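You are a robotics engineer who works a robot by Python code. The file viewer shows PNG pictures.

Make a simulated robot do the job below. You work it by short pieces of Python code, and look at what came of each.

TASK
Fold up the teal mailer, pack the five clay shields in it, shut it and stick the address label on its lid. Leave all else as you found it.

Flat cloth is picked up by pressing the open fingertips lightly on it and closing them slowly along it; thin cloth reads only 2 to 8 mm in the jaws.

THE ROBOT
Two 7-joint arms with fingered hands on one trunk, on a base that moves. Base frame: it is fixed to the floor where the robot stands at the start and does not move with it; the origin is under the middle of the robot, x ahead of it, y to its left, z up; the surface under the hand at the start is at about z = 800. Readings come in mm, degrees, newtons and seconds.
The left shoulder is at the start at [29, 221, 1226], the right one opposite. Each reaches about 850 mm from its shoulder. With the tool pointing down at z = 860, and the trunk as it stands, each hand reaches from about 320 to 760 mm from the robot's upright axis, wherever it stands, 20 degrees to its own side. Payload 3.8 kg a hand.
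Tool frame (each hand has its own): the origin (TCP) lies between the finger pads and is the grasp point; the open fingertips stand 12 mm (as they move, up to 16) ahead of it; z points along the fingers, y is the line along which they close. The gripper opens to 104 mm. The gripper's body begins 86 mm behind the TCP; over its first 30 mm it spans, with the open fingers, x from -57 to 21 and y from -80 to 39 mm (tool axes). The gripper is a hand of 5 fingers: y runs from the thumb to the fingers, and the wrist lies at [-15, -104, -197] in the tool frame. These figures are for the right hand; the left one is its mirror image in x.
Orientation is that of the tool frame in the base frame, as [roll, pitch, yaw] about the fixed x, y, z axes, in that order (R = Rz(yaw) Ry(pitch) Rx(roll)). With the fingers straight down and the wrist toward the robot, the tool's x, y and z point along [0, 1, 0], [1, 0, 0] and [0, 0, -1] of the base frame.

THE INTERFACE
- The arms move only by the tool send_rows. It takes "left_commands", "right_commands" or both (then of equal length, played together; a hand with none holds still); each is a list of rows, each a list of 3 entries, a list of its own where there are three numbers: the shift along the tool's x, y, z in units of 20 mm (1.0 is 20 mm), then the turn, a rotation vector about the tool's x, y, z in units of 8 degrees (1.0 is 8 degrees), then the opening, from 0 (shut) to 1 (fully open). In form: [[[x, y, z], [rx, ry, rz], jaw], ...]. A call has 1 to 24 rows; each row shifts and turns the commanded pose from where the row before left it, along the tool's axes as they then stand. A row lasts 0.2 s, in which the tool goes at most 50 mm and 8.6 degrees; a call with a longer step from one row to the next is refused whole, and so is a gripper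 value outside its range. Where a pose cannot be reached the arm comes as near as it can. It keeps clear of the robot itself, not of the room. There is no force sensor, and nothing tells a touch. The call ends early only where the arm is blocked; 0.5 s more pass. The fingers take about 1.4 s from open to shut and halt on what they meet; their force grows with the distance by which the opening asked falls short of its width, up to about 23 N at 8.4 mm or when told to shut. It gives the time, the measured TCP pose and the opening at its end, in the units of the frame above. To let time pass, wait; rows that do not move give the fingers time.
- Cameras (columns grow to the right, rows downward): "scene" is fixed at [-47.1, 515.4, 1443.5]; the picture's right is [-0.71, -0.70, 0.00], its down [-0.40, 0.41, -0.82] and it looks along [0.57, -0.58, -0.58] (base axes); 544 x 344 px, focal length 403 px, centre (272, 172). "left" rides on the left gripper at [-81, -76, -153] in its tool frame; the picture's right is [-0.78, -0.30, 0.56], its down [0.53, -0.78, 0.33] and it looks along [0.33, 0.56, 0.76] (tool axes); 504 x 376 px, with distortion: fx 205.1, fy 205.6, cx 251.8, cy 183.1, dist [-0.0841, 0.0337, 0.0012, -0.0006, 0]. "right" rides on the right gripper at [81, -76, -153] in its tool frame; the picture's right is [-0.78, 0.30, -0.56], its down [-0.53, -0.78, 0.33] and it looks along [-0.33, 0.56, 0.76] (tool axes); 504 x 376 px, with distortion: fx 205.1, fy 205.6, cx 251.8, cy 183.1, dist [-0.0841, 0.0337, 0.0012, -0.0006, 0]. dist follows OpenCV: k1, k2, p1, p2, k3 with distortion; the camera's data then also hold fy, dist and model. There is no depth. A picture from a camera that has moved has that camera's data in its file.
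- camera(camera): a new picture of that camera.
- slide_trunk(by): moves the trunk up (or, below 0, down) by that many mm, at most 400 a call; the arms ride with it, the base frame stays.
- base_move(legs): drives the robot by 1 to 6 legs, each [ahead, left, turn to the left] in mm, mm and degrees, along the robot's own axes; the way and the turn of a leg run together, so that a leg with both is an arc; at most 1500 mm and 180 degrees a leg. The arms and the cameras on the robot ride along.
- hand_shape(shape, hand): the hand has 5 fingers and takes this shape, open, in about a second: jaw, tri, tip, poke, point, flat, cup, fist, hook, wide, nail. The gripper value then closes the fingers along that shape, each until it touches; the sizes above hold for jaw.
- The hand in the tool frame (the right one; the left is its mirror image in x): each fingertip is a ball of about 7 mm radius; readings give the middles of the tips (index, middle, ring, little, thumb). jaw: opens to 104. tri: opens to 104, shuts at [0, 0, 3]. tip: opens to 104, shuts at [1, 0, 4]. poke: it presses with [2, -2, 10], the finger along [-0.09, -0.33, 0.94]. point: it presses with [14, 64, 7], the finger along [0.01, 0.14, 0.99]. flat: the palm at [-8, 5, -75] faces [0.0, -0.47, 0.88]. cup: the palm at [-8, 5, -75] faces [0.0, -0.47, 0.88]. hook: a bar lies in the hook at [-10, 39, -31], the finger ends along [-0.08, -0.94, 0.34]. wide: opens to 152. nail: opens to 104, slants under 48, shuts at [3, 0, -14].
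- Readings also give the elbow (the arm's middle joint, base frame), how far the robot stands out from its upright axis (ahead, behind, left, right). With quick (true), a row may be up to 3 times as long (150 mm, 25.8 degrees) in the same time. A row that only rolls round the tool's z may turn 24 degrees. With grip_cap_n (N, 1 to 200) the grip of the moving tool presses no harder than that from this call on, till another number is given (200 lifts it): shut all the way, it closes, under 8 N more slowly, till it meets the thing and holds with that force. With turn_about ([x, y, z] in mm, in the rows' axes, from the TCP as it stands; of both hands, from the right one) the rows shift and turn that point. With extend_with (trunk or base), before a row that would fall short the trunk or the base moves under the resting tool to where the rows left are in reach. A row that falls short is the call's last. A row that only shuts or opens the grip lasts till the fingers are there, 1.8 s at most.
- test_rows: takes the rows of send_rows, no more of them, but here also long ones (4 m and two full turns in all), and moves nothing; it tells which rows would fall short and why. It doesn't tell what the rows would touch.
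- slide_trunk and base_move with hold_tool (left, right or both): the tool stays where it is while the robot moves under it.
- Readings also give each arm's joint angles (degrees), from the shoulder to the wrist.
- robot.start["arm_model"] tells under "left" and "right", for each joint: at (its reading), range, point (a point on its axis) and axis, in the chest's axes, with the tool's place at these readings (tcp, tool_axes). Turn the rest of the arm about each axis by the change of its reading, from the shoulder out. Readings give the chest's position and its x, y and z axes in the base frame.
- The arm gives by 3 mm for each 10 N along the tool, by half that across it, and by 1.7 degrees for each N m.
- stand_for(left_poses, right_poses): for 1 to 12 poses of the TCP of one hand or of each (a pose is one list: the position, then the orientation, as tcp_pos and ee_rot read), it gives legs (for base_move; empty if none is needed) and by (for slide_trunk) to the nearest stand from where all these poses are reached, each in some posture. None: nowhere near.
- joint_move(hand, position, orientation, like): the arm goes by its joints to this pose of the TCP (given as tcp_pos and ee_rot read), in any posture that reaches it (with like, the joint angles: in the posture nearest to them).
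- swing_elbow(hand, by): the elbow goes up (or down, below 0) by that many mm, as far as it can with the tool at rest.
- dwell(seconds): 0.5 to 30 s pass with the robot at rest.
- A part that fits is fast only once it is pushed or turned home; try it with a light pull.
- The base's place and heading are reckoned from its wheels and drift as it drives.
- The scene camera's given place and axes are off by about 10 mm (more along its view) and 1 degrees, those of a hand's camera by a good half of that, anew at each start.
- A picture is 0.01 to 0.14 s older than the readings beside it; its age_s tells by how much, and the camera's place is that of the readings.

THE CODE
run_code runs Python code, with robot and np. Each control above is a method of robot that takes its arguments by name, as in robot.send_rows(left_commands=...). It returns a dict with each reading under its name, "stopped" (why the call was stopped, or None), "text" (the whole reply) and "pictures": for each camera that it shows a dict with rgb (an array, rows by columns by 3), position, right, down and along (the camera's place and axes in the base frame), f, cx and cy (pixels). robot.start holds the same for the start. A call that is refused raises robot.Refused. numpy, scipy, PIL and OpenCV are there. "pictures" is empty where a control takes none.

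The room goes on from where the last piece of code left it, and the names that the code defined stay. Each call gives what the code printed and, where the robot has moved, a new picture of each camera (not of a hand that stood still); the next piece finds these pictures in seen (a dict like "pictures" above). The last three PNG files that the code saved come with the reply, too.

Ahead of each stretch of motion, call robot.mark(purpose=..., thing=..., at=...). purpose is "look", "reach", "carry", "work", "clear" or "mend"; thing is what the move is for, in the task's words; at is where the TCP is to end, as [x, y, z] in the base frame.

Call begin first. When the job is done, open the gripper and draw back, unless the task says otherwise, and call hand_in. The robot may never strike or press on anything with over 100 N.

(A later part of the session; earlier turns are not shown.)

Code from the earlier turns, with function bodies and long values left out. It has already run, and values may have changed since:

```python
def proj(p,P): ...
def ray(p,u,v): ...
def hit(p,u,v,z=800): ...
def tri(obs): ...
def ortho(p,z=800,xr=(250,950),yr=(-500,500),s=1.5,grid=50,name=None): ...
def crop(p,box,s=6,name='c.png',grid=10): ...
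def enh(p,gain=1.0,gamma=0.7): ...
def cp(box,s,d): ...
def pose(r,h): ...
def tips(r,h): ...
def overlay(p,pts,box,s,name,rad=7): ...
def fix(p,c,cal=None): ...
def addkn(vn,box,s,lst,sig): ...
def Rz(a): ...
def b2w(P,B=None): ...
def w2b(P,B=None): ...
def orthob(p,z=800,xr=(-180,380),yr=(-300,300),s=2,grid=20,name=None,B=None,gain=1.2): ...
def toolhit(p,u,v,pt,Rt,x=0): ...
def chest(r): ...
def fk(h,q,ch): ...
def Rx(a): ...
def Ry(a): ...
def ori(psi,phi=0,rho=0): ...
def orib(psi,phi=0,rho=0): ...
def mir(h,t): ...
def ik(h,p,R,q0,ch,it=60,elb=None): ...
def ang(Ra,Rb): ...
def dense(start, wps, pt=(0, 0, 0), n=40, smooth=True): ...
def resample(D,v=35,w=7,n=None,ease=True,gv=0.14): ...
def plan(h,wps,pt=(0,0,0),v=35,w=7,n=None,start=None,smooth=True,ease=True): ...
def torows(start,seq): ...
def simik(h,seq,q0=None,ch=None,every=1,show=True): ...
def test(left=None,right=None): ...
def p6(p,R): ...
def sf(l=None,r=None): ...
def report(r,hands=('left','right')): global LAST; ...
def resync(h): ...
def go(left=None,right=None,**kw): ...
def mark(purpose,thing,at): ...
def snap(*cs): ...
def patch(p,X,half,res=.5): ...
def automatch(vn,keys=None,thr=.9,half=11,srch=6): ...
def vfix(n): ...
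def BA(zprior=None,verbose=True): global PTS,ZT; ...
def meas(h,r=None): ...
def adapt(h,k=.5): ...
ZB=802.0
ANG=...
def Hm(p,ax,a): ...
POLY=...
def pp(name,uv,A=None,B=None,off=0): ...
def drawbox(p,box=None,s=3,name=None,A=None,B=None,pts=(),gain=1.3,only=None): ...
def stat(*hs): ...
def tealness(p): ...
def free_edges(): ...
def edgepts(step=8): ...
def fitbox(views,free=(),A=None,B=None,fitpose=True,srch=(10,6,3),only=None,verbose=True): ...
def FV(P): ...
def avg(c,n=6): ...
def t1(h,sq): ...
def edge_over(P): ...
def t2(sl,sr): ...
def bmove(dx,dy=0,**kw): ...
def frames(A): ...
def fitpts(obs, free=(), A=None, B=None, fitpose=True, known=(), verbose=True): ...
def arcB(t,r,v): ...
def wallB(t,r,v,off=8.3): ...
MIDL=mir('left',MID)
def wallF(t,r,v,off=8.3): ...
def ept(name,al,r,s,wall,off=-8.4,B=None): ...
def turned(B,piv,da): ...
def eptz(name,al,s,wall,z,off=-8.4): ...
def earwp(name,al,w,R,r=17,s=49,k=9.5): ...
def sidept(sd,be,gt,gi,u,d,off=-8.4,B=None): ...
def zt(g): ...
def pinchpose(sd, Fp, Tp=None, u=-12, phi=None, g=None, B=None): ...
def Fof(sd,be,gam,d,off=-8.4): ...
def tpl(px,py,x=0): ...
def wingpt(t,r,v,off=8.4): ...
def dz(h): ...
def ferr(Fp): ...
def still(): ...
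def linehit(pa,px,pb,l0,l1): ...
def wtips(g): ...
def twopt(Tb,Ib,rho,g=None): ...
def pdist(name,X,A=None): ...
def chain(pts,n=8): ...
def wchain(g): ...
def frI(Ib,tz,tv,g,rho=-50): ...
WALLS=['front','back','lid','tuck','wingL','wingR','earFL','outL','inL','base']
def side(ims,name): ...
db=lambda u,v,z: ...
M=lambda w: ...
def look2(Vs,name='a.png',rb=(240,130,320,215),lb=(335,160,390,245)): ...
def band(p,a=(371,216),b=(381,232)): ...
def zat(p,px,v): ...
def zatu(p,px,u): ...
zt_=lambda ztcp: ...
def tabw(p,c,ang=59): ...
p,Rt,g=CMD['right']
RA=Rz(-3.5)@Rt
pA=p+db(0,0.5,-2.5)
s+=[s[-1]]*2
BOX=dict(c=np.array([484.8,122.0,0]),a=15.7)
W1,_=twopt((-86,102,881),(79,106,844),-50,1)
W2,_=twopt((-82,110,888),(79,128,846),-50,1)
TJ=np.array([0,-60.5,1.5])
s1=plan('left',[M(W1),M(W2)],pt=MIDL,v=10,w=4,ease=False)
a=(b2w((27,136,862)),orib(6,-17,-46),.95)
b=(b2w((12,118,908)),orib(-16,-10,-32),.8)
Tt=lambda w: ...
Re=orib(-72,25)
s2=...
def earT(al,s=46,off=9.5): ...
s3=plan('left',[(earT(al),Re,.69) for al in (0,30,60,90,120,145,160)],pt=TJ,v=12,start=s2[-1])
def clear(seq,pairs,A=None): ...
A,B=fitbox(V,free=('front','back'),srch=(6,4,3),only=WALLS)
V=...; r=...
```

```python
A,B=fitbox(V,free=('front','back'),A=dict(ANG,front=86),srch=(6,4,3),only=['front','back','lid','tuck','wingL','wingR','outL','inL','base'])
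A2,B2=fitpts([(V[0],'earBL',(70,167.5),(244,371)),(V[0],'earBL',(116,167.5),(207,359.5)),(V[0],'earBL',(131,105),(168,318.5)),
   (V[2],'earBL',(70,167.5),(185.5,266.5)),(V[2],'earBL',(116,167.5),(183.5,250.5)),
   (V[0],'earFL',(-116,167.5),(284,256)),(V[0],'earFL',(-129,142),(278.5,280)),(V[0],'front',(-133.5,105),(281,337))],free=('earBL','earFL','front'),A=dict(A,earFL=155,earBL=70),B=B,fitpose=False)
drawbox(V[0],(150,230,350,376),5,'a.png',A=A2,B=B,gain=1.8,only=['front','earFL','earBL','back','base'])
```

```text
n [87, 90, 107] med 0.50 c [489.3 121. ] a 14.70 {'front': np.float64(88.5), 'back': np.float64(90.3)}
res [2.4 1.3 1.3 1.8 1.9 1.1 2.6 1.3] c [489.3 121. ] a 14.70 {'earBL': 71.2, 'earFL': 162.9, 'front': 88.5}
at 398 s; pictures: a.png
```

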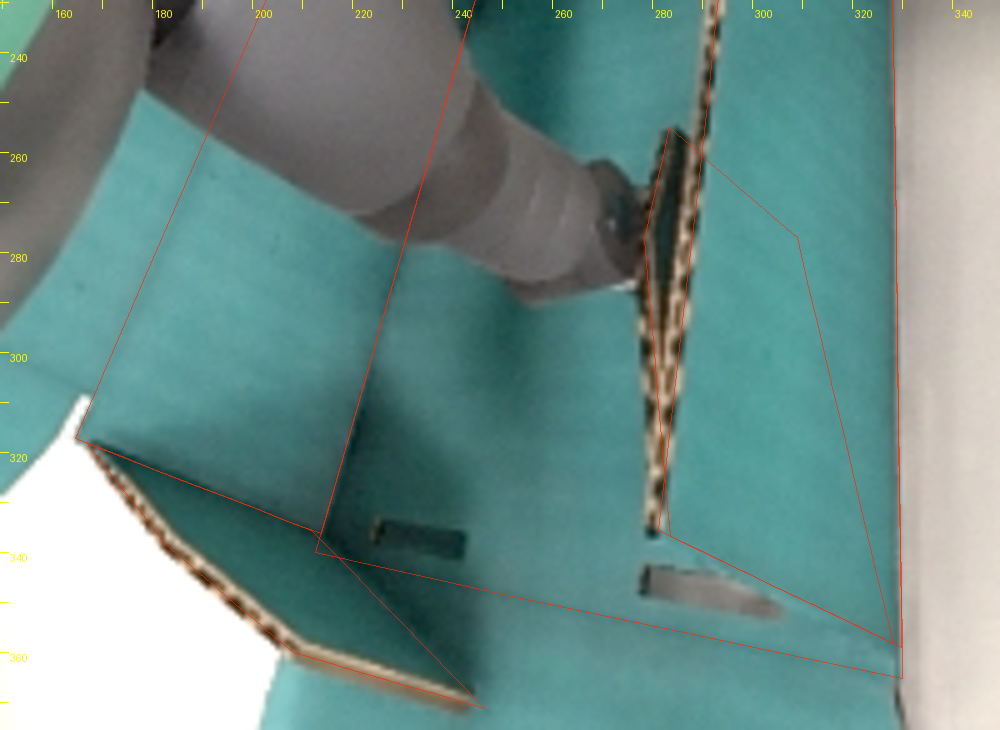

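```python
BOX=dict(c=np.array([488.5,121.2,0]),a=14.9); ANG.update(front=88.5,back=90,earBL=71,earFL=88)
def earB(al,s=46,off=9.5): a=np.radians(al); return b2w((67-s*np.sin(a)+off*np.cos(a),105+s*np.cos(a)+off*np.sin(a),849))
Rb=orib(-84,25,40)
s1=plan('left',[(earT(130),orib(-73,25,5),.69),(earT(95)+db(2,2,0),orib(-76,25,15),.69),(b2w((-10,134,849)),orib(-80,25,26),.69),(b2w((8,146,849)),orib(-83,25,35),.69),(earB(66),Rb,.69)],pt=TJ,v=16,w=6,ease=False)
s2=plan('left',[(earB(al),Rb,.69) for al in (90,120,142,154)],pt=TJ,v=12,start=s1[-1])
s3=plan('left',[(earB(125)+[0,0,2],Rb,.69),(earB(92)+db(0,4,8),Rb,.69),(b2w((5,150,885)),orib(-86,30,28),.69)],pt=TJ,v=20,start=s2[-1],ease=False)
print(len(s1),len(s2),len(s3)); t2(s1+s2+s3,None); simik('left',s1+s2+s3,every=5)
clear((s1+s2+s3)[::2],['wingL','back','lid','front'])
for p_,R_,g in (s1+s2)[::3]: print(w2b(p_+np.array([[58,-40,-100],[58,10,-90],[50,-100,-190],[-81,-76,-153]])@R_.T).round().tolist())
```

```text
9 8 6
23 ['every row is in reach']
0 [466. 139. 876.] q [  90.   77. -113.  123.  123.   -7.  -57.] e0.0 elb [ 162.  500. 1150.] wr [ 377.  293. 1011.]
5 [456. 197. 873.] q [  64.   89.  -90.  126.  164.   -9. -130.] e0.0 elb [ 104.  513. 1151.] wr [338. 339. 999.]
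10 [483. 185. 870.] q [  12.   80.  -36.  123.  141.   -8. -125.] e0.0 elb [ 103.  506. 1105.] wr [349. 324. 982.]
15 [507. 142. 870.] q [ 60.  75. -85. 121. 120.  -0. -98.] e0.0 elb [ 158.  496. 1111.] wr [373. 282. 982.]
20 [474. 195. 887.] q [   2.   84.  -25.  123.  154.  -14. -131.] e0.0 elb [  97.  511. 1127.] wr [ 351.  344. 1000.]
22 [457. 214. 913.] q [ -43.   84.   25.  122.  156.  -27. -123.] e0.0 elb [  78.  513. 1140.] wr [ 356.  379. 1025.]
0 0.69 {'idx': (69, 'front'), 'th': (36, 'front'), 'mid': (57, 'lid'), 'ring': (40, 'lid'), 'lit': (30, 'lid')}
1 0.69 {'idx': (67, 'front'), 'th': (44, 'front'), 'mid': (57, 'lid'), 'ring': (42, 'lid'), 'lit': (34, 'lid')}
2 0.69 {'idx': (58, 'front'), 'th': (49, 'front'), 'mid': (65, 'lid'), 'ring': (51, 'lid'), 'lit': (45, 'lid')}
3 0.69 {'idx': (54, 'front'), 'th': (63, 'front'), 'mid': (65, 'lid'), 'ring': (53, 'lid'), 'lit': (49, 'lid')}
4 0.69 {'idx': (60, 'front'), 'th': (46, 'back'), 'mid': (48, 'lid'), 'ring': (37, 'lid'), 'lit': (36, 'lid')}
5 0.69 {'idx': (56, 'front'), 'th': (46, 'back'), 'mid': (55, 'lid'), 'ring': (44, 'lid'), 'lit': (43, 'lid')}
6 0.69 {'idx': (55, 'front'), 'th': (46, 'back'), 'mid': (56, 'lid'), 'ring': (45, 'lid'), 'lit': (44, 'lid')}
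7 0.69 {'idx': (60, 'front'), 'th': (39, 'back'), 'mid': (49, 'lid'), 'ring': (38, 'lid'), 'lit': (37, 'lid')}
8 0.69 {'idx': (53, 'lid'), 'th': (28, 'back'), 'mid': (38, 'lid'), 'ring': (28, 'lid'), 'lit': (27, 'lid')}
9 0.69 {'idx': (59, 'front'), 'th': (45, 'back'), 'mid': (55, 'lid'), 'ring': (44, 'lid'), 'lit': (43, 'lid')}
10 0.69 {'idx': (68, 'front'), 'th': (54, 'wingL'), 'mid': (60, 'lid'), 'ring': (48, 'lid'), 'lit': (45, 'lid')}
11 0.69 {'idx': (82, 'front'), 'th': (65, 'wingL'), 'mid': (69, 'lid'), 'ring': (56, 'lid'), 'lit': (50, 'lid')}
[[11.0, 114.0, 952.0], [26.0, 67.0, 964.0], [-28.0, 199.0, 1008.0], [-140.0, 124.0, 978.0]]
[[3.0, 147.0, 962.0], [10.0, 98.0, 974.0], [-42.0, 232.0, 1014.0], [-149.0, 168.0, 953.0]]
[[-6.0, 169.0, 965.0], [-6.0, 119.0, 975.0], [-55.0, 256.0, 1008.0], [-147.0, 205.0, 917.0]]
[[3.0, 150.0, 963.0], [1.0, 100.0, 973.0], [-48.0, 238.0, 1001.0], [-129.0, 191.0, 899.0]]
[[-2.0, 120.0, 963.0], [-4.0, 70.0, 973.0], [-54.0, 208.0, 1001.0], [-135.0, 162.0, 899.0]]
[[12.0, 93.0, 963.0], [9.0, 43.0, 973.0], [-40.0, 181.0, 1001.0], [-121.0, 135.0, 899.0]]
at 400 s; pictures: scene
```

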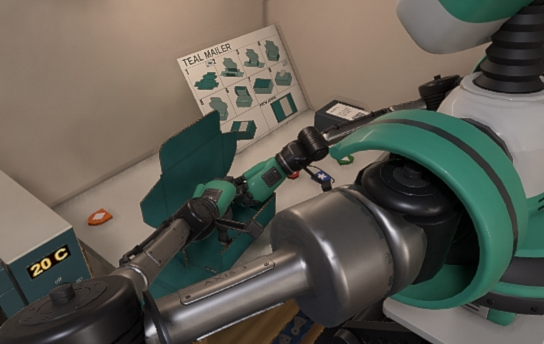

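```python
mark('work','teal mailer: fold the left back ear in',s2[-1][0])
r=go(s1+s2,None); stat('left')
Vx=FV(snap())
mark('clear','teal mailer: left ears',s3[-1][0])
r=go(s3,None); stat()
V=FV(snap())
A,B=fitbox(V,free=('front','back'),srch=(6,4,3),only=['front','back','lid','tuck','wingL','wingR','outL','inL','base'])
drawbox(V[0],None,2,'a.png',A=dict(A,earBL=85,earFL=88),B=B,gain=1.6)
drawbox(V[2],(100,170,290,344),5,'b.png',A=dict(A,earBL=85,earFL=88),B=B,gain=1.3)
crop(enh(Vx[0],1.6),(0,0,504,376),2,'c.png',grid=50)
```

```text
left t 406.7 tcp [510.9 139.9 870.8] err [-0.3  0.1  1.2] rot [-0.3  0.   0.2] gap 105.5 q [  6.  55. -21. 120.  80. -26. -77.] elb [ 98. 453. 998.]
right t 406.7 tcp [537.4  28.4 819.9] err [-1.  -0.   4.4] rot [-0.2  0.   0.1] gap 0.3 q [ 62.  39. -84. 104.  42. -27. -43.] elb [ 278. -381. 1035.]
["left joints allow a turn about the tool's z of: [230.0, -60.0]"]
left defl [-0.5 -0.4  2.9] tips [[14.1, -44.4, 883.7], [28.2, -43.5, 895.1], [36.4, 67.4, 850.1]] tool [[-6.0, 59.0, 3.8], [12.1, 59.5, 4.3], [-1.0, -59.7, 0.7]]
left t 408.5 tcp [457.4 213.5 911.9] err [-0.1 -0.3 -1. ] rot [ 0.  -0.4 -0. ] gap 104.0 q [-19.  63.  10. 121. 120. -40. -97.] elb [  45.  485. 1043.]
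right t 408.5 tcp [537.5  28.5 820.1] err [-0.9  0.1  4.6] rot [-0.1  0.1  0. ] gap 0.0 q [ 62.  39. -84. 104.  42. -28. -43.] elb [ 278. -381. 1035.]
["left joints allow a turn about the tool's z of: [160.0, -90.0]"]
left defl [-0.5 -0.8 -0.5] tips [[-20.4, 43.1, 932.2], [-4.4, 43.6, 940.6], [5.0, 149.1, 884.5]] tool [[-6.0, 59.0, 3.8], [12.1, 59.5, 4.3], [0.1, -59.7, 1.4]]
right defl [-1.  -0.3  4.7] tips [[23.9, -97.7, 812.2], [34.0, -95.1, 824.6], [24.6, -115.9, 818.4]] tool [[5.5, 5.0, 5.3], [-10.5, 7.1, 4.3], [0.8, -13.6, 2.8]]
n [89, 97, 121] med 0.39 c [488.9 121.1] a 15.06 {'front': np.float64(87.9), 'back': np.float64(90.4)}
at 409 s; pictures: scene, left, a.png, b.png, c.png
```

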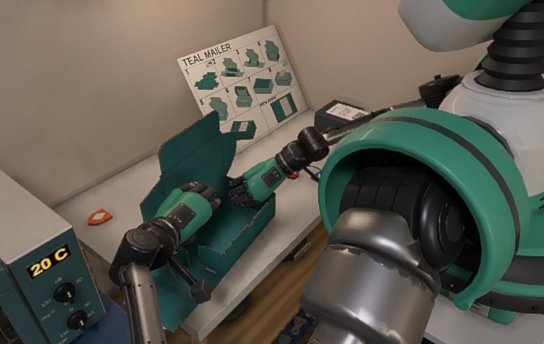

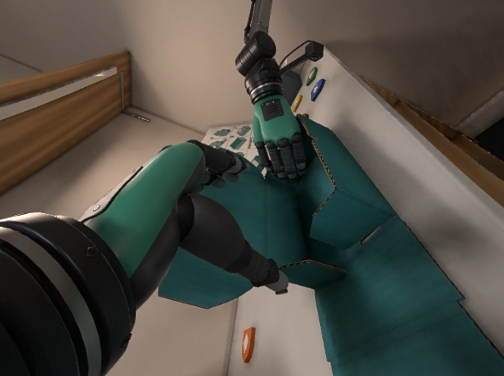

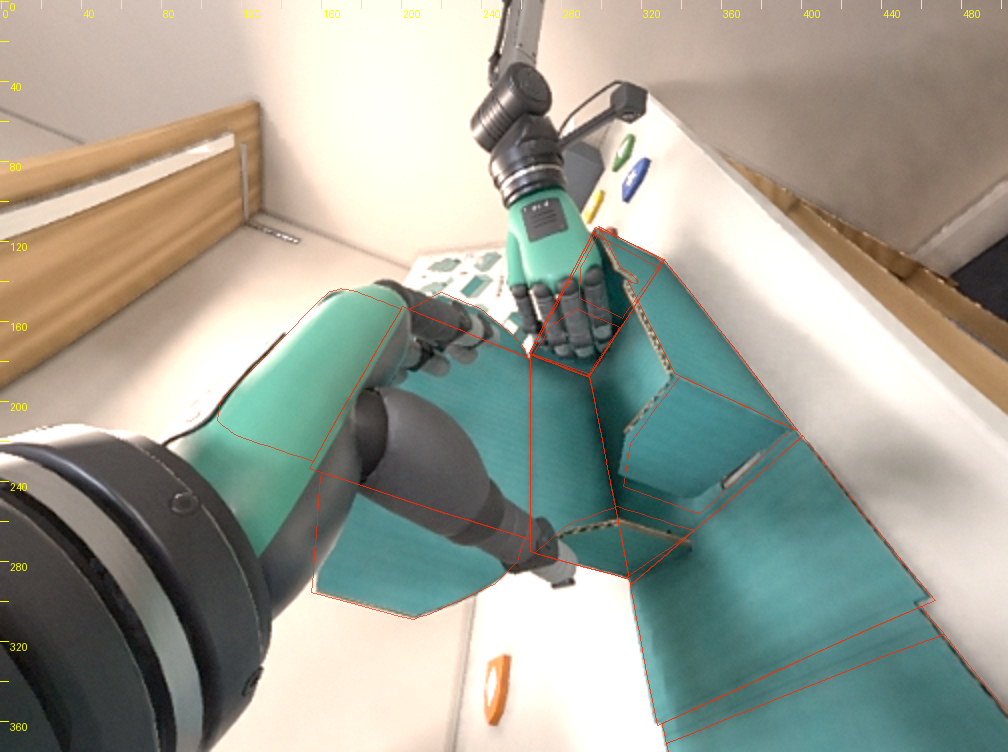

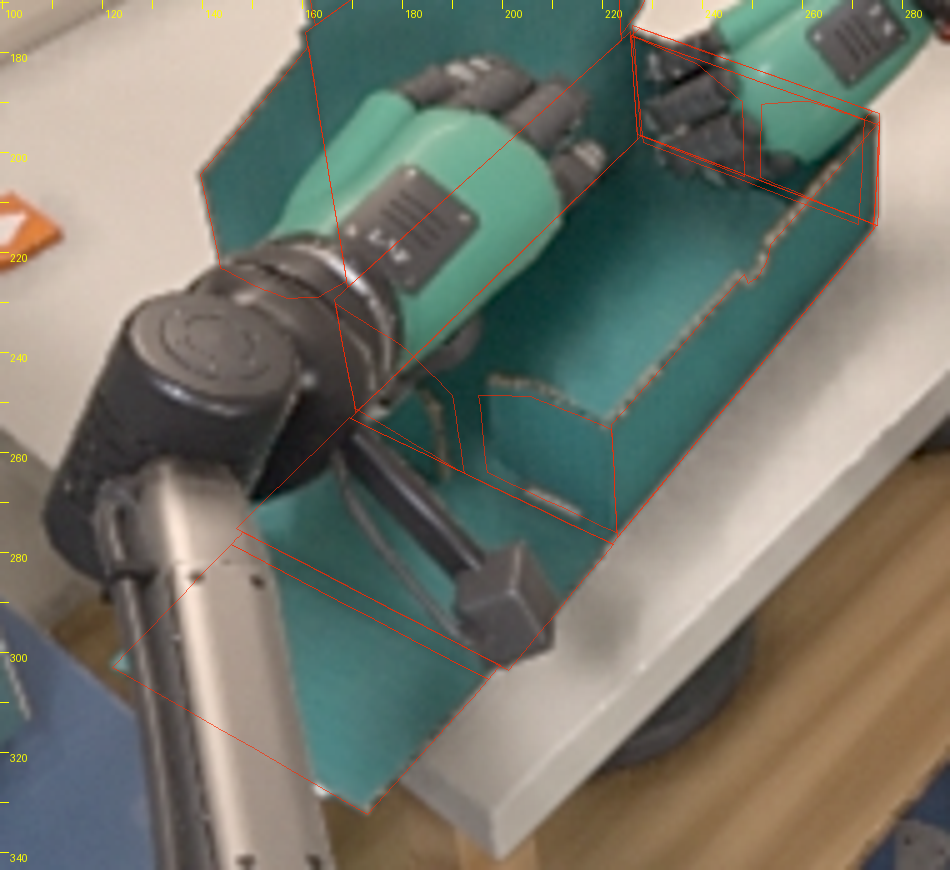

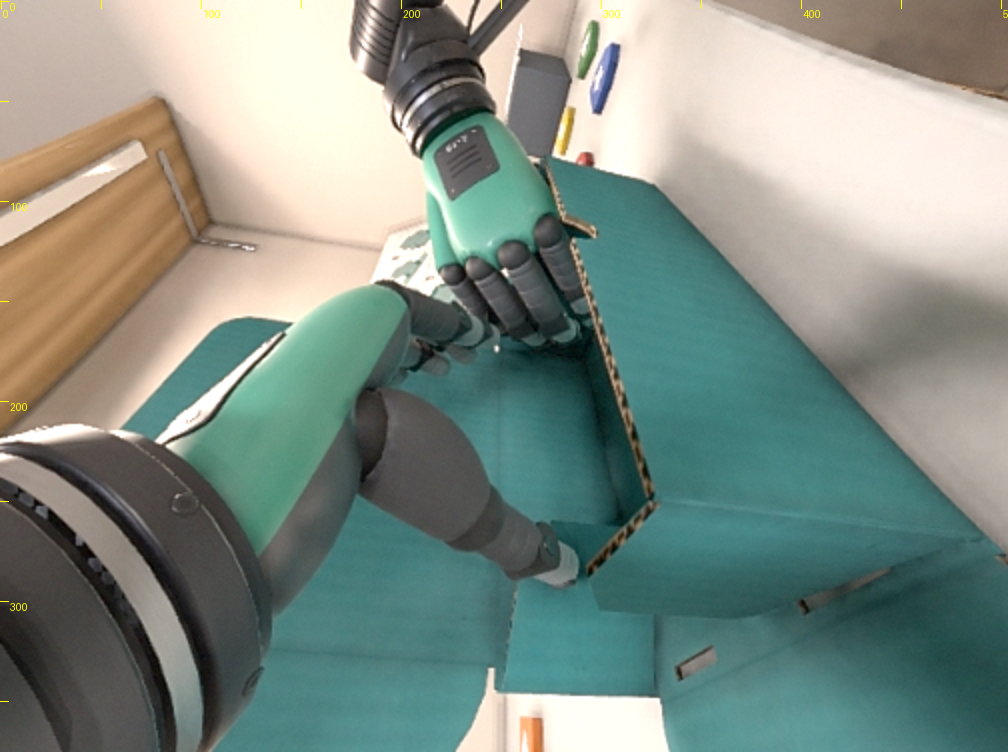

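```python
import inspect
V=FV(snap())
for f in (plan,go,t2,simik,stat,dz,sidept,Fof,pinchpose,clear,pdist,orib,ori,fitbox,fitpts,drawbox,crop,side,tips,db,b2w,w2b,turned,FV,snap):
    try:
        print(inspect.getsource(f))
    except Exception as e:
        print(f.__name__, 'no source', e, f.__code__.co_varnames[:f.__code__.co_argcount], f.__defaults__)
print(BOX,ANG)
```

```text
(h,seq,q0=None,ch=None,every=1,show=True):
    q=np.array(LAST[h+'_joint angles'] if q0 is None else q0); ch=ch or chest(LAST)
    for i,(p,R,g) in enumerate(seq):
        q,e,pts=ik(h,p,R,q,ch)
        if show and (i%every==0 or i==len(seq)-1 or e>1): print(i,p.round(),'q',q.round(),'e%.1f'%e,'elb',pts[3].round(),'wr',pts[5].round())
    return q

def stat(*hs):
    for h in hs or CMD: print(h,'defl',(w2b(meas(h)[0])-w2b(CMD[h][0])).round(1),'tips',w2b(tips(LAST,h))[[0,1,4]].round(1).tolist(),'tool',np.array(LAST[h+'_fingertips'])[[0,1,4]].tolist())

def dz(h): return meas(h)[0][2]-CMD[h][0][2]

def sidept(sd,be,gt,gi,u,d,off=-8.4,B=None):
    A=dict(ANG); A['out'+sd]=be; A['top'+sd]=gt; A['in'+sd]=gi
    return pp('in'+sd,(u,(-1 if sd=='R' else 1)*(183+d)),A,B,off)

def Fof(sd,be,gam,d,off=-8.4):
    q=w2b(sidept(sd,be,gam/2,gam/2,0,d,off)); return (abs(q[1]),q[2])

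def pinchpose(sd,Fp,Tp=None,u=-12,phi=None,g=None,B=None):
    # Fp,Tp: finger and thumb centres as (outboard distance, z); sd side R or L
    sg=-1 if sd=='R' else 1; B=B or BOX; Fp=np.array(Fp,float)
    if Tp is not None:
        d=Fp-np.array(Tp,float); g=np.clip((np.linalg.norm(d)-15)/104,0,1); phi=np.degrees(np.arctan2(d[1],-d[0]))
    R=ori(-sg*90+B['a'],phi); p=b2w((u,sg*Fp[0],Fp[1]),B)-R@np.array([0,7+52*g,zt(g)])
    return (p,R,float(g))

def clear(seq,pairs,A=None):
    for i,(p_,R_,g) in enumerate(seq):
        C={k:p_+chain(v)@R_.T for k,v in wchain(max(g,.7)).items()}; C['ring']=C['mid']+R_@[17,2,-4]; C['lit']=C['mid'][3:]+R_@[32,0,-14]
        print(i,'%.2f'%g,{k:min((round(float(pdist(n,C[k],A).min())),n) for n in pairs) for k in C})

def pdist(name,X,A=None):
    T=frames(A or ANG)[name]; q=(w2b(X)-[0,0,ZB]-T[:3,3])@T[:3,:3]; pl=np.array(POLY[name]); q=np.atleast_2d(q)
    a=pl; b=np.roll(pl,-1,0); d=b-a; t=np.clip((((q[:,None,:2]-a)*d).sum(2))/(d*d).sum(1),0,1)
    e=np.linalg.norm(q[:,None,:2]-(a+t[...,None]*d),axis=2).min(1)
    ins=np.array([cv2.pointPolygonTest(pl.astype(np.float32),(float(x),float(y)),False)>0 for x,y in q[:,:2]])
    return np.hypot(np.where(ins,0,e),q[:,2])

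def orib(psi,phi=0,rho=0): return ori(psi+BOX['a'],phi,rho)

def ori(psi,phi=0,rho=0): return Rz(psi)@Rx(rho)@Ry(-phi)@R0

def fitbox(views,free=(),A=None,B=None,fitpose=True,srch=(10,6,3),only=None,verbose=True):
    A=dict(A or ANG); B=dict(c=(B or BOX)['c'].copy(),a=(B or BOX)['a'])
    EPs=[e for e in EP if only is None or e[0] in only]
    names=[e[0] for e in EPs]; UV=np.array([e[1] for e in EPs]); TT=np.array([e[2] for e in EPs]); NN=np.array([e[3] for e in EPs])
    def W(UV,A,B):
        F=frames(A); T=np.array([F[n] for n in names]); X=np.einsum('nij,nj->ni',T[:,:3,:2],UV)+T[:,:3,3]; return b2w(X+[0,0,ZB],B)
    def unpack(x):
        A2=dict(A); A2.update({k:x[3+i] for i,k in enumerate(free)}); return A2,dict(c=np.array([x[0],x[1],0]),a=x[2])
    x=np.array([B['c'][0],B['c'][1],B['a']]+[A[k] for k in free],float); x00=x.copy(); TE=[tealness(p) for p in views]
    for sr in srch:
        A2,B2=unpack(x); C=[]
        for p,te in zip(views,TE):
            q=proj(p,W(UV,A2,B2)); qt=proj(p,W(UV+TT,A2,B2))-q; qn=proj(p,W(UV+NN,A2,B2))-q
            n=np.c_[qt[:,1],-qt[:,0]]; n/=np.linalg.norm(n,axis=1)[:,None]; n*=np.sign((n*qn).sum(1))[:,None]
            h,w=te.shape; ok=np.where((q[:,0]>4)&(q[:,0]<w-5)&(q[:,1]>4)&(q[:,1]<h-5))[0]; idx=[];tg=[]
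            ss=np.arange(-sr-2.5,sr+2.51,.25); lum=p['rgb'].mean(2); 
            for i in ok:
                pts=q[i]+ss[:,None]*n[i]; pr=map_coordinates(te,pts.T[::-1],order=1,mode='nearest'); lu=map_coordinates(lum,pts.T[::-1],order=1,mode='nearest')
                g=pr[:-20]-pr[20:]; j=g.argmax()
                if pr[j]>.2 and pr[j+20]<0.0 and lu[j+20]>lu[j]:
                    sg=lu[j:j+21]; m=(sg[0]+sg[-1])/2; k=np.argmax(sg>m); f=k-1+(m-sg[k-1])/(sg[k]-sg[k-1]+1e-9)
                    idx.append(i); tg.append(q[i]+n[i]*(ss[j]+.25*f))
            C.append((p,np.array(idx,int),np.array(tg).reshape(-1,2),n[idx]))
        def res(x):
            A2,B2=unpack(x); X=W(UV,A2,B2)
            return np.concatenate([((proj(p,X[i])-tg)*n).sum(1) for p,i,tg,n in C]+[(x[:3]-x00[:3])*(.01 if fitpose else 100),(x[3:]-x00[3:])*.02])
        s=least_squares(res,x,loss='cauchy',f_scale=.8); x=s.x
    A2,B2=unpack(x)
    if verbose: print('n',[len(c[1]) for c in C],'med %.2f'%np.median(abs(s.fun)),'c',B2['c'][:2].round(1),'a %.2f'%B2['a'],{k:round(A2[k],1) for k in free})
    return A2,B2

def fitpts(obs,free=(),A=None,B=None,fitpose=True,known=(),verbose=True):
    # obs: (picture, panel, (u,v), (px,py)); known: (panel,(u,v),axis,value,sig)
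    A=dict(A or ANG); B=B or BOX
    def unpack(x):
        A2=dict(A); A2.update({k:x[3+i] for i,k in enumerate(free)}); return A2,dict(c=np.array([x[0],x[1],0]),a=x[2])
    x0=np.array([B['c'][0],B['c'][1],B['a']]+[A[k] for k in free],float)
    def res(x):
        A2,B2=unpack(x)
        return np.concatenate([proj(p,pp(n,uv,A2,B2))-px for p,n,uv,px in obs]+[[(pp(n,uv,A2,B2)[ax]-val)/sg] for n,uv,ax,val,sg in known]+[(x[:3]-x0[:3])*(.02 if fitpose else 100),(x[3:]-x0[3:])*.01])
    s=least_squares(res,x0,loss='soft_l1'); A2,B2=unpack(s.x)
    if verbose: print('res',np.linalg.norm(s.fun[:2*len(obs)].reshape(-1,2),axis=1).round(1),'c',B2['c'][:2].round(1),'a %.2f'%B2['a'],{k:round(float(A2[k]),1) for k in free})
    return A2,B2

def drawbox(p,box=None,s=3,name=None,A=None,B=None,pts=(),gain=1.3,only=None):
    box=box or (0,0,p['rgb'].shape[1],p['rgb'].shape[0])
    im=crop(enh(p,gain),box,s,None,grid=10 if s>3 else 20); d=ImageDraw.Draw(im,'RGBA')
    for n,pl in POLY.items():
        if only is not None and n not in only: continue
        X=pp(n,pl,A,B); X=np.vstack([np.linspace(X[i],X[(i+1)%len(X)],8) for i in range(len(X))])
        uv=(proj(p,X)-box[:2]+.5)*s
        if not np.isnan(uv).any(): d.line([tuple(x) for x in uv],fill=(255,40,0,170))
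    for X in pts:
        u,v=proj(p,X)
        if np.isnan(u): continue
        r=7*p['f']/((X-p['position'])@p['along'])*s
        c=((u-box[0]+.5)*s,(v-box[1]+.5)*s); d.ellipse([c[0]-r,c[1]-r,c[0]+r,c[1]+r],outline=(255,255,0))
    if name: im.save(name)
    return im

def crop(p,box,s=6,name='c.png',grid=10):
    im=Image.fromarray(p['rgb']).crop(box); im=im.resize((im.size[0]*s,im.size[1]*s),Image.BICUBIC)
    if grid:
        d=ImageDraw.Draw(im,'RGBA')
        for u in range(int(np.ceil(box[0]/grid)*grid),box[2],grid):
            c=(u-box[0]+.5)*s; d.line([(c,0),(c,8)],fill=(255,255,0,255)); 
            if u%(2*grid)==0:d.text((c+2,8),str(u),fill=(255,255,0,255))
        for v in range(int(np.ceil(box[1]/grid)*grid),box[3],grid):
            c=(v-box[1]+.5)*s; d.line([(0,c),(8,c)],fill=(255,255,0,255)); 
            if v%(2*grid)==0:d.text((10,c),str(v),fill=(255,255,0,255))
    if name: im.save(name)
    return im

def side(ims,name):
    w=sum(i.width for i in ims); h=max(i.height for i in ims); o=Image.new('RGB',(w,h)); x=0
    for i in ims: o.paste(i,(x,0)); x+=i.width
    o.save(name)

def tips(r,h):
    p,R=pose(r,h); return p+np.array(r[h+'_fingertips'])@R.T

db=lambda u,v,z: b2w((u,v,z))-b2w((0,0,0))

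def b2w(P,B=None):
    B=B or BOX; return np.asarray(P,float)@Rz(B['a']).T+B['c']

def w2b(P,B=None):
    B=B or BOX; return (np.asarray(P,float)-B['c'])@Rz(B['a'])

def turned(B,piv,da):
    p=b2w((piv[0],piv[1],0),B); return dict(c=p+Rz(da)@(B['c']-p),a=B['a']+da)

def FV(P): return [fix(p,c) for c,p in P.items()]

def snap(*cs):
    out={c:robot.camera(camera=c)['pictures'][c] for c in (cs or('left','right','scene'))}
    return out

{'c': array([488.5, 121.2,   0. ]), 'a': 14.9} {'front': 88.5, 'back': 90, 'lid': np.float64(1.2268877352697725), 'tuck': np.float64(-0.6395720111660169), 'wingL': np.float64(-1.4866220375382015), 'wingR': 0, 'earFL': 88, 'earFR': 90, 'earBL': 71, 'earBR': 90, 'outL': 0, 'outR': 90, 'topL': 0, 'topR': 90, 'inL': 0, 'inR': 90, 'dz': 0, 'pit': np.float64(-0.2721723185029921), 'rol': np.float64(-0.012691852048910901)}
at 409 s; pictures: none, as the robot has not moved
```

```python
for p,n in zip(V,('l','r','s')):
    drawbox(p,None,2,n+'.png')
stat()
```

```text
left defl [-0.5 -0.8 -0.5] tips [[-20.4, 43.1, 932.2], [-4.4, 43.6, 940.6], [5.0, 149.1, 884.5]] tool [[-6.0, 59.0, 3.8], [12.1, 59.5, 4.3], [0.1, -59.7, 1.4]]
right defl [-1.  -0.3  4.7] tips [[23.9, -97.7, 812.2], [34.0, -95.1, 824.6], [24.6, -115.9, 818.4]] tool [[5.5, 5.0, 5.3], [-10.5, 7.1, 4.3], [0.8, -13.6, 2.8]]
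at 409 s; pictures: l.png, r.png, s.png
```

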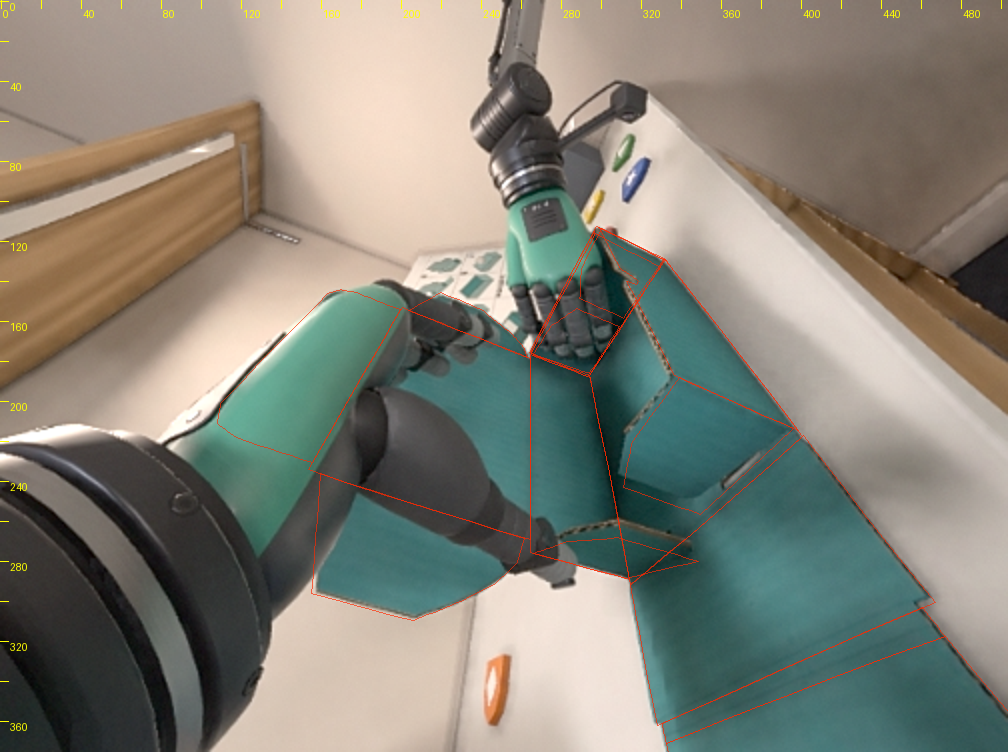

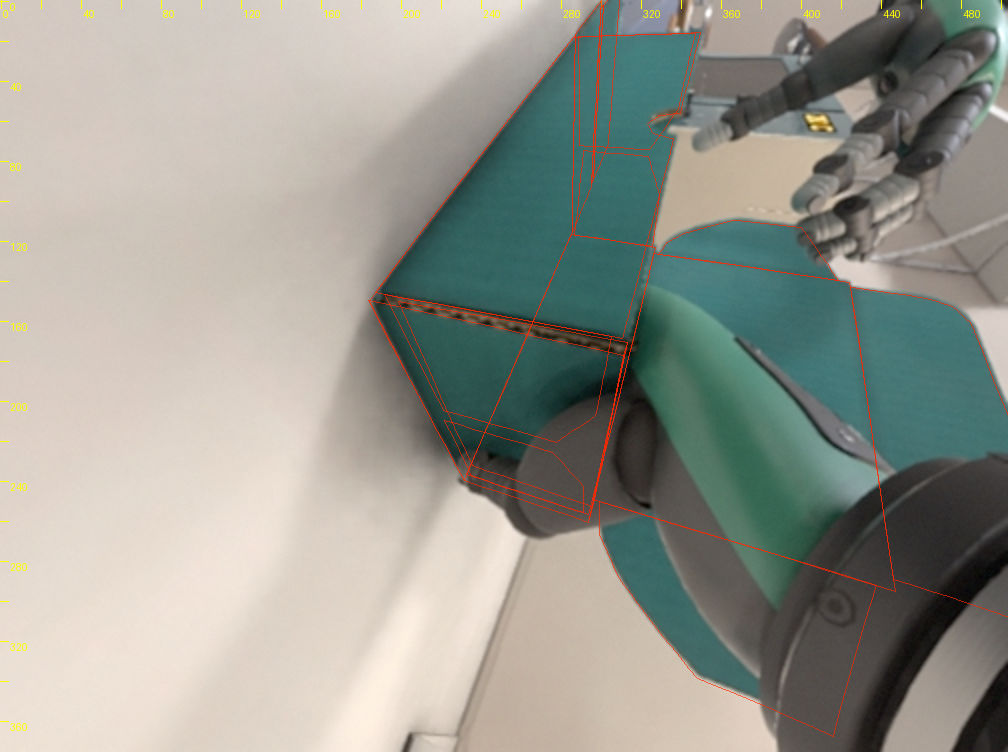

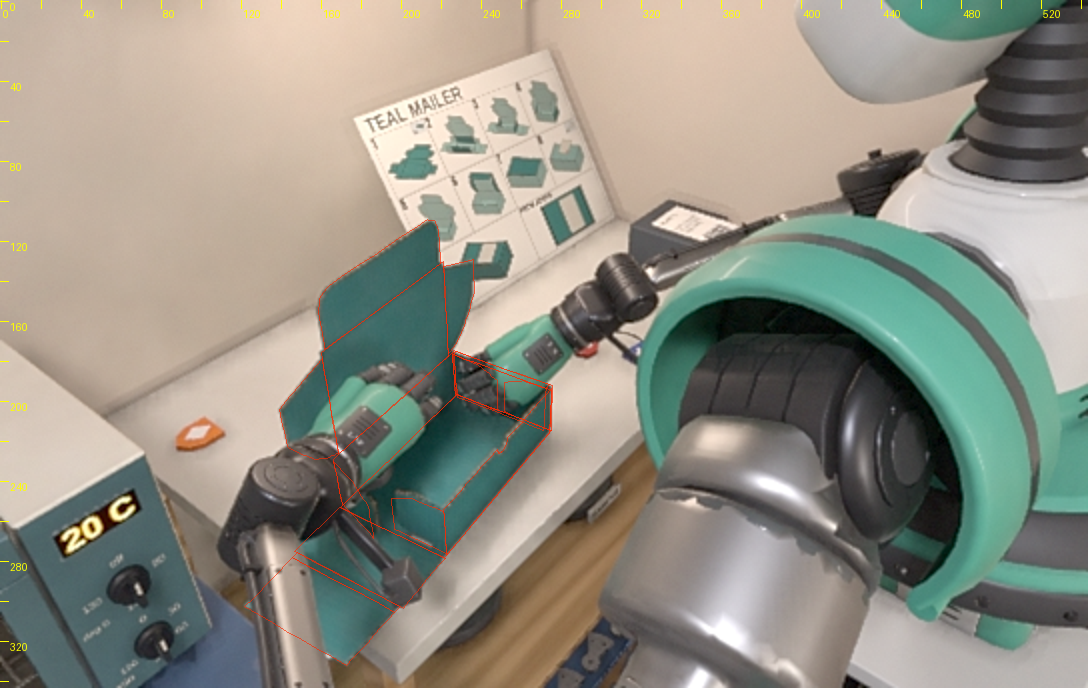

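```python
A2,B2=fitbox(V,('earFL','earBL','front','back'),srch=(8,5,3))
drawbox(V[0],(230,150,440,320),5,'l.png',A2,B2,gain=1.8,only=['earFL','earBL','front','back','base','outL'])
print(POLY['inL'],POLY['outL'],POLY['topL'],POLY['earBL'],POLY['earFL'])
for n in ('outL','inL'):
    print(n,pp(n,POLY[n]).round())
```

```text
n [128, 128, 162] med 0.41 c [489.  121.1] a 15.12 {'earFL': np.float64(93.1), 'earBL': np.float64(75.3), 'front': np.float64(87.7), 'back': np.float64(90.4)}
[(-63.5, 183), (-61, 247.5), (61, 247.5), (63.5, 183)] [(-67.5, 108.5), (-67.5, 176), (67.5, 176), (67.5, 108.5)] [(-63.5, 176), (-63.5, 183), (63.5, 183), (63.5, 176)] [(70, 105), (70, 167.5), (116, 167.5), (129, 142), (131, 105)] [(-70, 105), (-70, 167.5), (-116, 167.5), (-129, 142), (-131, 105)]
outL [[395. 209. 802.]
 [378. 274. 802.]
 [508. 309. 802.]
 [526. 243. 802.]]
inL [[380. 282. 802.]
 [366. 345. 802.]
 [484. 376. 802.]
 [503. 314. 802.]]
at 409 s; pictures: l.png
```

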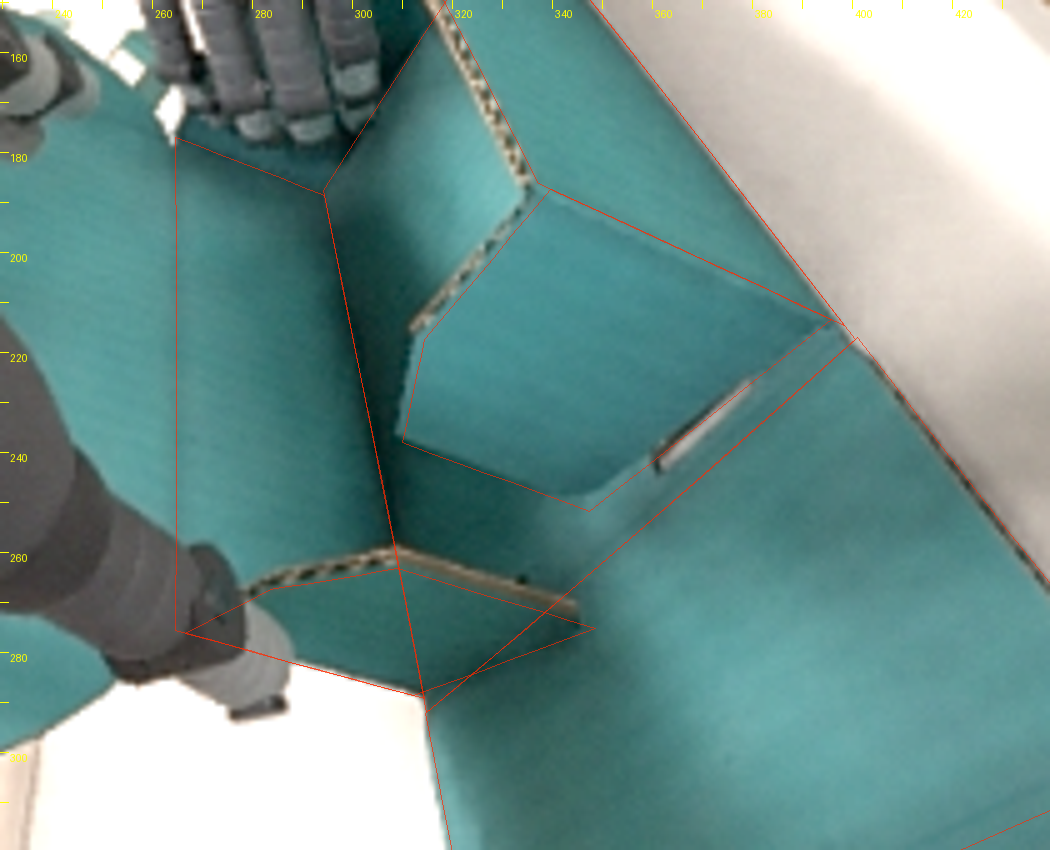

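```python
BOX=B2; ANG.update({k:A2[k] for k in('earFL','earBL','front','back')})
def poseI(Ib,psi,phi,rho,gj):
    R=orib(psi,phi,rho); return (b2w(Ib)-R@np.array([-6,7+52*gj,zt(gj)]),R,0.687*gj)
def arcL(be,r,u): # ball centre under the straight wall at angle be, r along it
    b=np.radians(be); return (u,108.5+r*np.cos(b)+8.4*np.sin(b),ZB+r*np.sin(b)-8.4*np.cos(b))
IL=np.array([-6,59,zt(1)])
def wpI(Ib,psi,phi,rho,gj=1): return (b2w(Ib),orib(psi,phi,rho),0.687*gj)
w0=[wpI((-60,170,915),-62,38,12),wpI((-92,250,840),-42,50,0),wpI((-78,248,790),-35,55,0),wpI((-60,238,782),-35,55,0),wpI((-49,231,788),-35,55,0)]
s0=plan('left',w0,pt=IL,v=32)
w1=[wpI(arcL(8,122,-47),-37,55,0),wpI(arcL(18,120,-43),-44,54,0),wpI(arcL(30,118,-38),-54,52,0)]
s1=plan('left',w1,pt=IL,v=14,w=4,start=s0[-1])
simik('left',s0+s1)
t2(s0,None); t2(s0[::2]+s1,None)
for g in (0,30,45,60,90,110,130,150,165,180): print(g,np.round(Fof('L',90,g,52),1))
```

```text
0 [448. 225. 911.] q [-25.  61.  16. 122. 121. -41. -97.] e0.0 elb [  27.  480. 1044.] wr [ 343.  389. 1021.]
1 [429. 248. 907.] q [-34.  56.  25. 123. 123. -43. -97.] e0.0 elb [  -8.  468. 1038.] wr [ 315.  409. 1012.]
2 [409. 269. 901.] q [-40.  49.  31. 124. 124. -45. -98.] e0.0 elb [ -40.  452. 1032.] wr [ 287.  427. 1002.]
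3 [388. 290. 894.] q [-45.  43.  35. 124. 125. -47. -98.] e0.0 elb [ -70.  434. 1030.] wr [257. 443. 991.]
4 [368. 310. 885.] q [-49.  38.  38. 124. 127. -48. -98.] e0.0 elb [ -95.  414. 1029.] wr [227. 457. 979.]
5 [348. 327. 873.] q [ -50.   31.   39.  122.  130.  -50. -101.] e0.0 elb [-116.  387. 1022.] wr [196. 469. 956.]
6 [330. 343. 855.] q [ -50.   25.   39.  118.  133.  -53. -105.] e0.0 elb [-129.  362. 1013.] wr [167. 478. 927.]
7 [314. 356. 833.] q [ -49.   21.   38.  114.  136.  -56. -109.] e0.0 elb [-135.  340. 1004.] wr [141. 483. 895.]
8 [303. 363. 807.] q [ -47.   16.   36.  109.  139.  -58. -112.] e0.0 elb [-136.  319.  991.] wr [119. 479. 858.]
9 [304. 361. 779.] q [ -43.   12.   34.  103.  140.  -59. -117.] e0.0 elb [-128.  298.  973.] wr [110. 466. 819.]
10 [312. 359. 750.] q [ -38.    9.   32.   96.  140.  -60. -122.] e0.0 elb [-112.  282.  953.] wr [111. 453. 781.]
11 [336. 353. 736.] q [ -34.    9.   30.   93.  140.  -59. -124.] e0.0 elb [-93. 279. 938.] wr [133. 443. 763.]
12 [349. 349. 742.] q [ -33.    9.   29.   94.  139.  -57. -123.] e0.0 elb [-90. 281. 936.] wr [146. 439. 769.]
13 [350. 350. 749.] q [ -34.   10.   29.   96.  139.  -56. -122.] e0.0 elb [-92. 283. 938.] wr [147. 441. 776.]
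14 [351. 351. 762.] q [ -35.   11.   30.   98.  139.  -56. -120.] e0.0 elb [-96. 290. 943.] wr [151. 446. 790.]
15 [355. 351. 775.] q [ -35.   14.   30.   99.  139.  -57. -117.] e0.0 elb [-94. 307. 947.] wr [161. 459. 805.]
16 [359. 351. 786.] q [ -35.   18.   30.   99.  139.  -58. -114.] e0.0 elb [-90. 325. 952.] wr [173. 471. 818.]
17 [363. 350. 796.] q [ -35.   22.   29.   99.  138.  -59. -112.] e0.0 elb [-84. 342. 956.] wr [186. 483. 831.]
18 [367. 349. 805.] q [ -34.   25.   29.   99.  138.  -61. -109.] e0.0 elb [-76. 359. 961.] wr [200. 493. 843.]
19 [370. 348. 809.] q [ -34.   27.   29.   99.  138.  -61. -108.] e0.0 elb [-72. 366. 963.] wr [208. 498. 849.]
13 ['every row is in reach']
14 ['every row is in reach']
0 [116.9 928.5]
30 [ 87.9 925.5]
45 [ 75.  918.7]
60 [ 64.1 908.8]
90 [ 51.5 882.9]
110 [ 51.  863.6]
130 [ 56.9 845.5]
150 [ 68.5 830.5]
165 [ 80.  822.4]
180 [ 93.1 817.5]
at 409 s; pictures: scene
```

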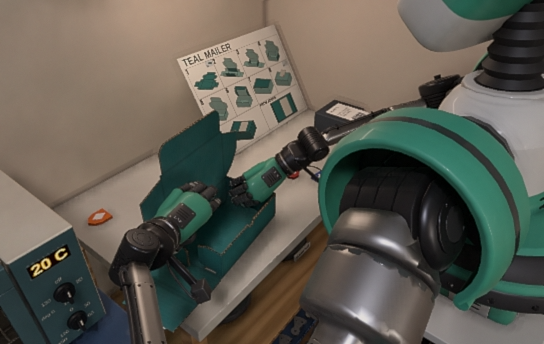

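```python
for p_,R_,g_ in s0: print((p_+R_@[-81,-76,-153]).round(),(p_+R_@[0,-60,2]).round(),(p_+R_@[43,57,-19]).round())
clear(s0[:12],['inL','outL','earFL','front'])
s0a=plan('left',w0[:3],pt=IL,v=34)
mark('reach','left side wall of the mailer',s0a[-1][0])
r=go(s0a,None); stat()
V=FV(snap())
drawbox(V[0],None,2,'l.png',pts=[b2w((-49,231,788))])
drawbox(V[2],(80,200,280,344),5,'s.png',pts=[b2w((-49,231,788))])
```

```text
[290. 318. 957.] [443. 277. 882.] [479. 195. 971.]
[265. 331. 954.] [419. 298. 875.] [464. 223. 967.]
[241. 343. 950.] [394. 317. 867.] [447. 251. 961.]
[217. 352. 945.] [369. 334. 858.] [431. 278. 954.]
[194. 360. 940.] [343. 350. 848.] [413. 305. 944.]
[171. 367. 924.] [320. 362. 833.] [393. 331. 931.]
[150. 373. 902.] [300. 373. 812.] [374. 354. 913.]
[131. 376. 877.] [283. 381. 789.] [357. 374. 891.]
[119. 370. 848.] [270. 382. 761.] [343. 388. 864.]
[118. 357. 814.] [271. 376. 730.] [340. 392. 835.]
[126. 344. 778.] [281. 371. 700.] [345. 393. 808.]
[150. 335. 761.] [305. 365. 685.] [367. 388. 793.]
[163. 331. 767.] [318. 361. 691.] [380. 384. 799.]
0 0.69 {'idx': (80, 'front'), 'th': (67, 'earFL'), 'mid': (90, 'earFL'), 'ring': (103, 'earFL'), 'lit': (117, 'earFL')}
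1 0.69 {'idx': (69, 'earFL'), 'th': (74, 'inL'), 'mid': (75, 'earFL'), 'ring': (89, 'earFL'), 'lit': (107, 'earFL')}
2 0.69 {'idx': (64, 'earFL'), 'th': (66, 'inL'), 'mid': (69, 'earFL'), 'ring': (83, 'earFL'), 'lit': (104, 'earFL')}
3 0.69 {'idx': (68, 'earFL'), 'th': (57, 'inL'), 'mid': (74, 'earFL'), 'ring': (86, 'earFL'), 'lit': (109, 'earFL')}
4 0.69 {'idx': (79, 'front'), 'th': (52, 'inL'), 'mid': (87, 'earFL'), 'ring': (99, 'earFL'), 'lit': (122, 'earFL')}
5 0.69 {'idx': (94, 'front'), 'th': (58, 'inL'), 'mid': (103, 'front'), 'ring': (114, 'inL'), 'lit': (128, 'inL')}
6 0.69 {'idx': (92, 'inL'), 'th': (72, 'inL'), 'mid': (91, 'inL'), 'ring': (97, 'inL'), 'lit': (110, 'inL')}
7 0.69 {'idx': (75, 'inL'), 'th': (91, 'inL'), 'mid': (72, 'inL'), 'ring': (77, 'inL'), 'lit': (93, 'inL')}
8 0.69 {'idx': (57, 'inL'), 'th': (110, 'inL'), 'mid': (52, 'inL'), 'ring': (58, 'inL'), 'lit': (78, 'inL')}
9 0.69 {'idx': (37, 'inL'), 'th': (120, 'inL'), 'mid': (31, 'inL'), 'ring': (39, 'inL'), 'lit': (62, 'inL')}
10 0.69 {'idx': (23, 'inL'), 'th': (128, 'inL'), 'mid': (20, 'inL'), 'ring': (30, 'inL'), 'lit': (52, 'inL')}
11 0.69 {'idx': (18, 'inL'), 'th': (117, 'inL'), 'mid': (19, 'inL'), 'ring': (26, 'inL'), 'lit': (42, 'inL')}
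left t 411.4 tcp [316.1 359.7 743.3] err [-0.4  1.4 -0.4] rot [-0.  -0.1 -0.1] gap 104.5 q [ -35.    6.   34.   95.  137.  -62. -122.] elb [-103.  266.  944.]
right t 411.4 tcp [537.6  28.5 820.1] err [-0.8  0.1  4.6] rot [-0.3 -0.1  0. ] gap 0.0 q [ 61.  38. -84. 104.  42. -27. -43.] elb [ 275. -379. 1035.]
["left joints allow a turn about the tool's z of: [100.0, -120.0]"]
left defl [-0.4  1.1  0.1] tips [[-77.9, 249.3, 789.5], [-67.6, 262.6, 789.6], [-131.3, 293.9, 692.1]] tool [[-6.0, 59.0, 3.8], [10.8, 59.5, 4.4], [-0.2, -60.5, 2.7]]
right defl [-1.2  0.5  4.5] tips [[23.2, -97.6, 812.2], [33.2, -95.1, 824.6], [23.8, -115.9, 818.5]] tool [[5.5, 5.0, 5.3], [-10.5, 7.1, 4.3], [0.8, -13.6, 2.8]]
at 411 s; pictures: scene, left, l.png, s.png
```

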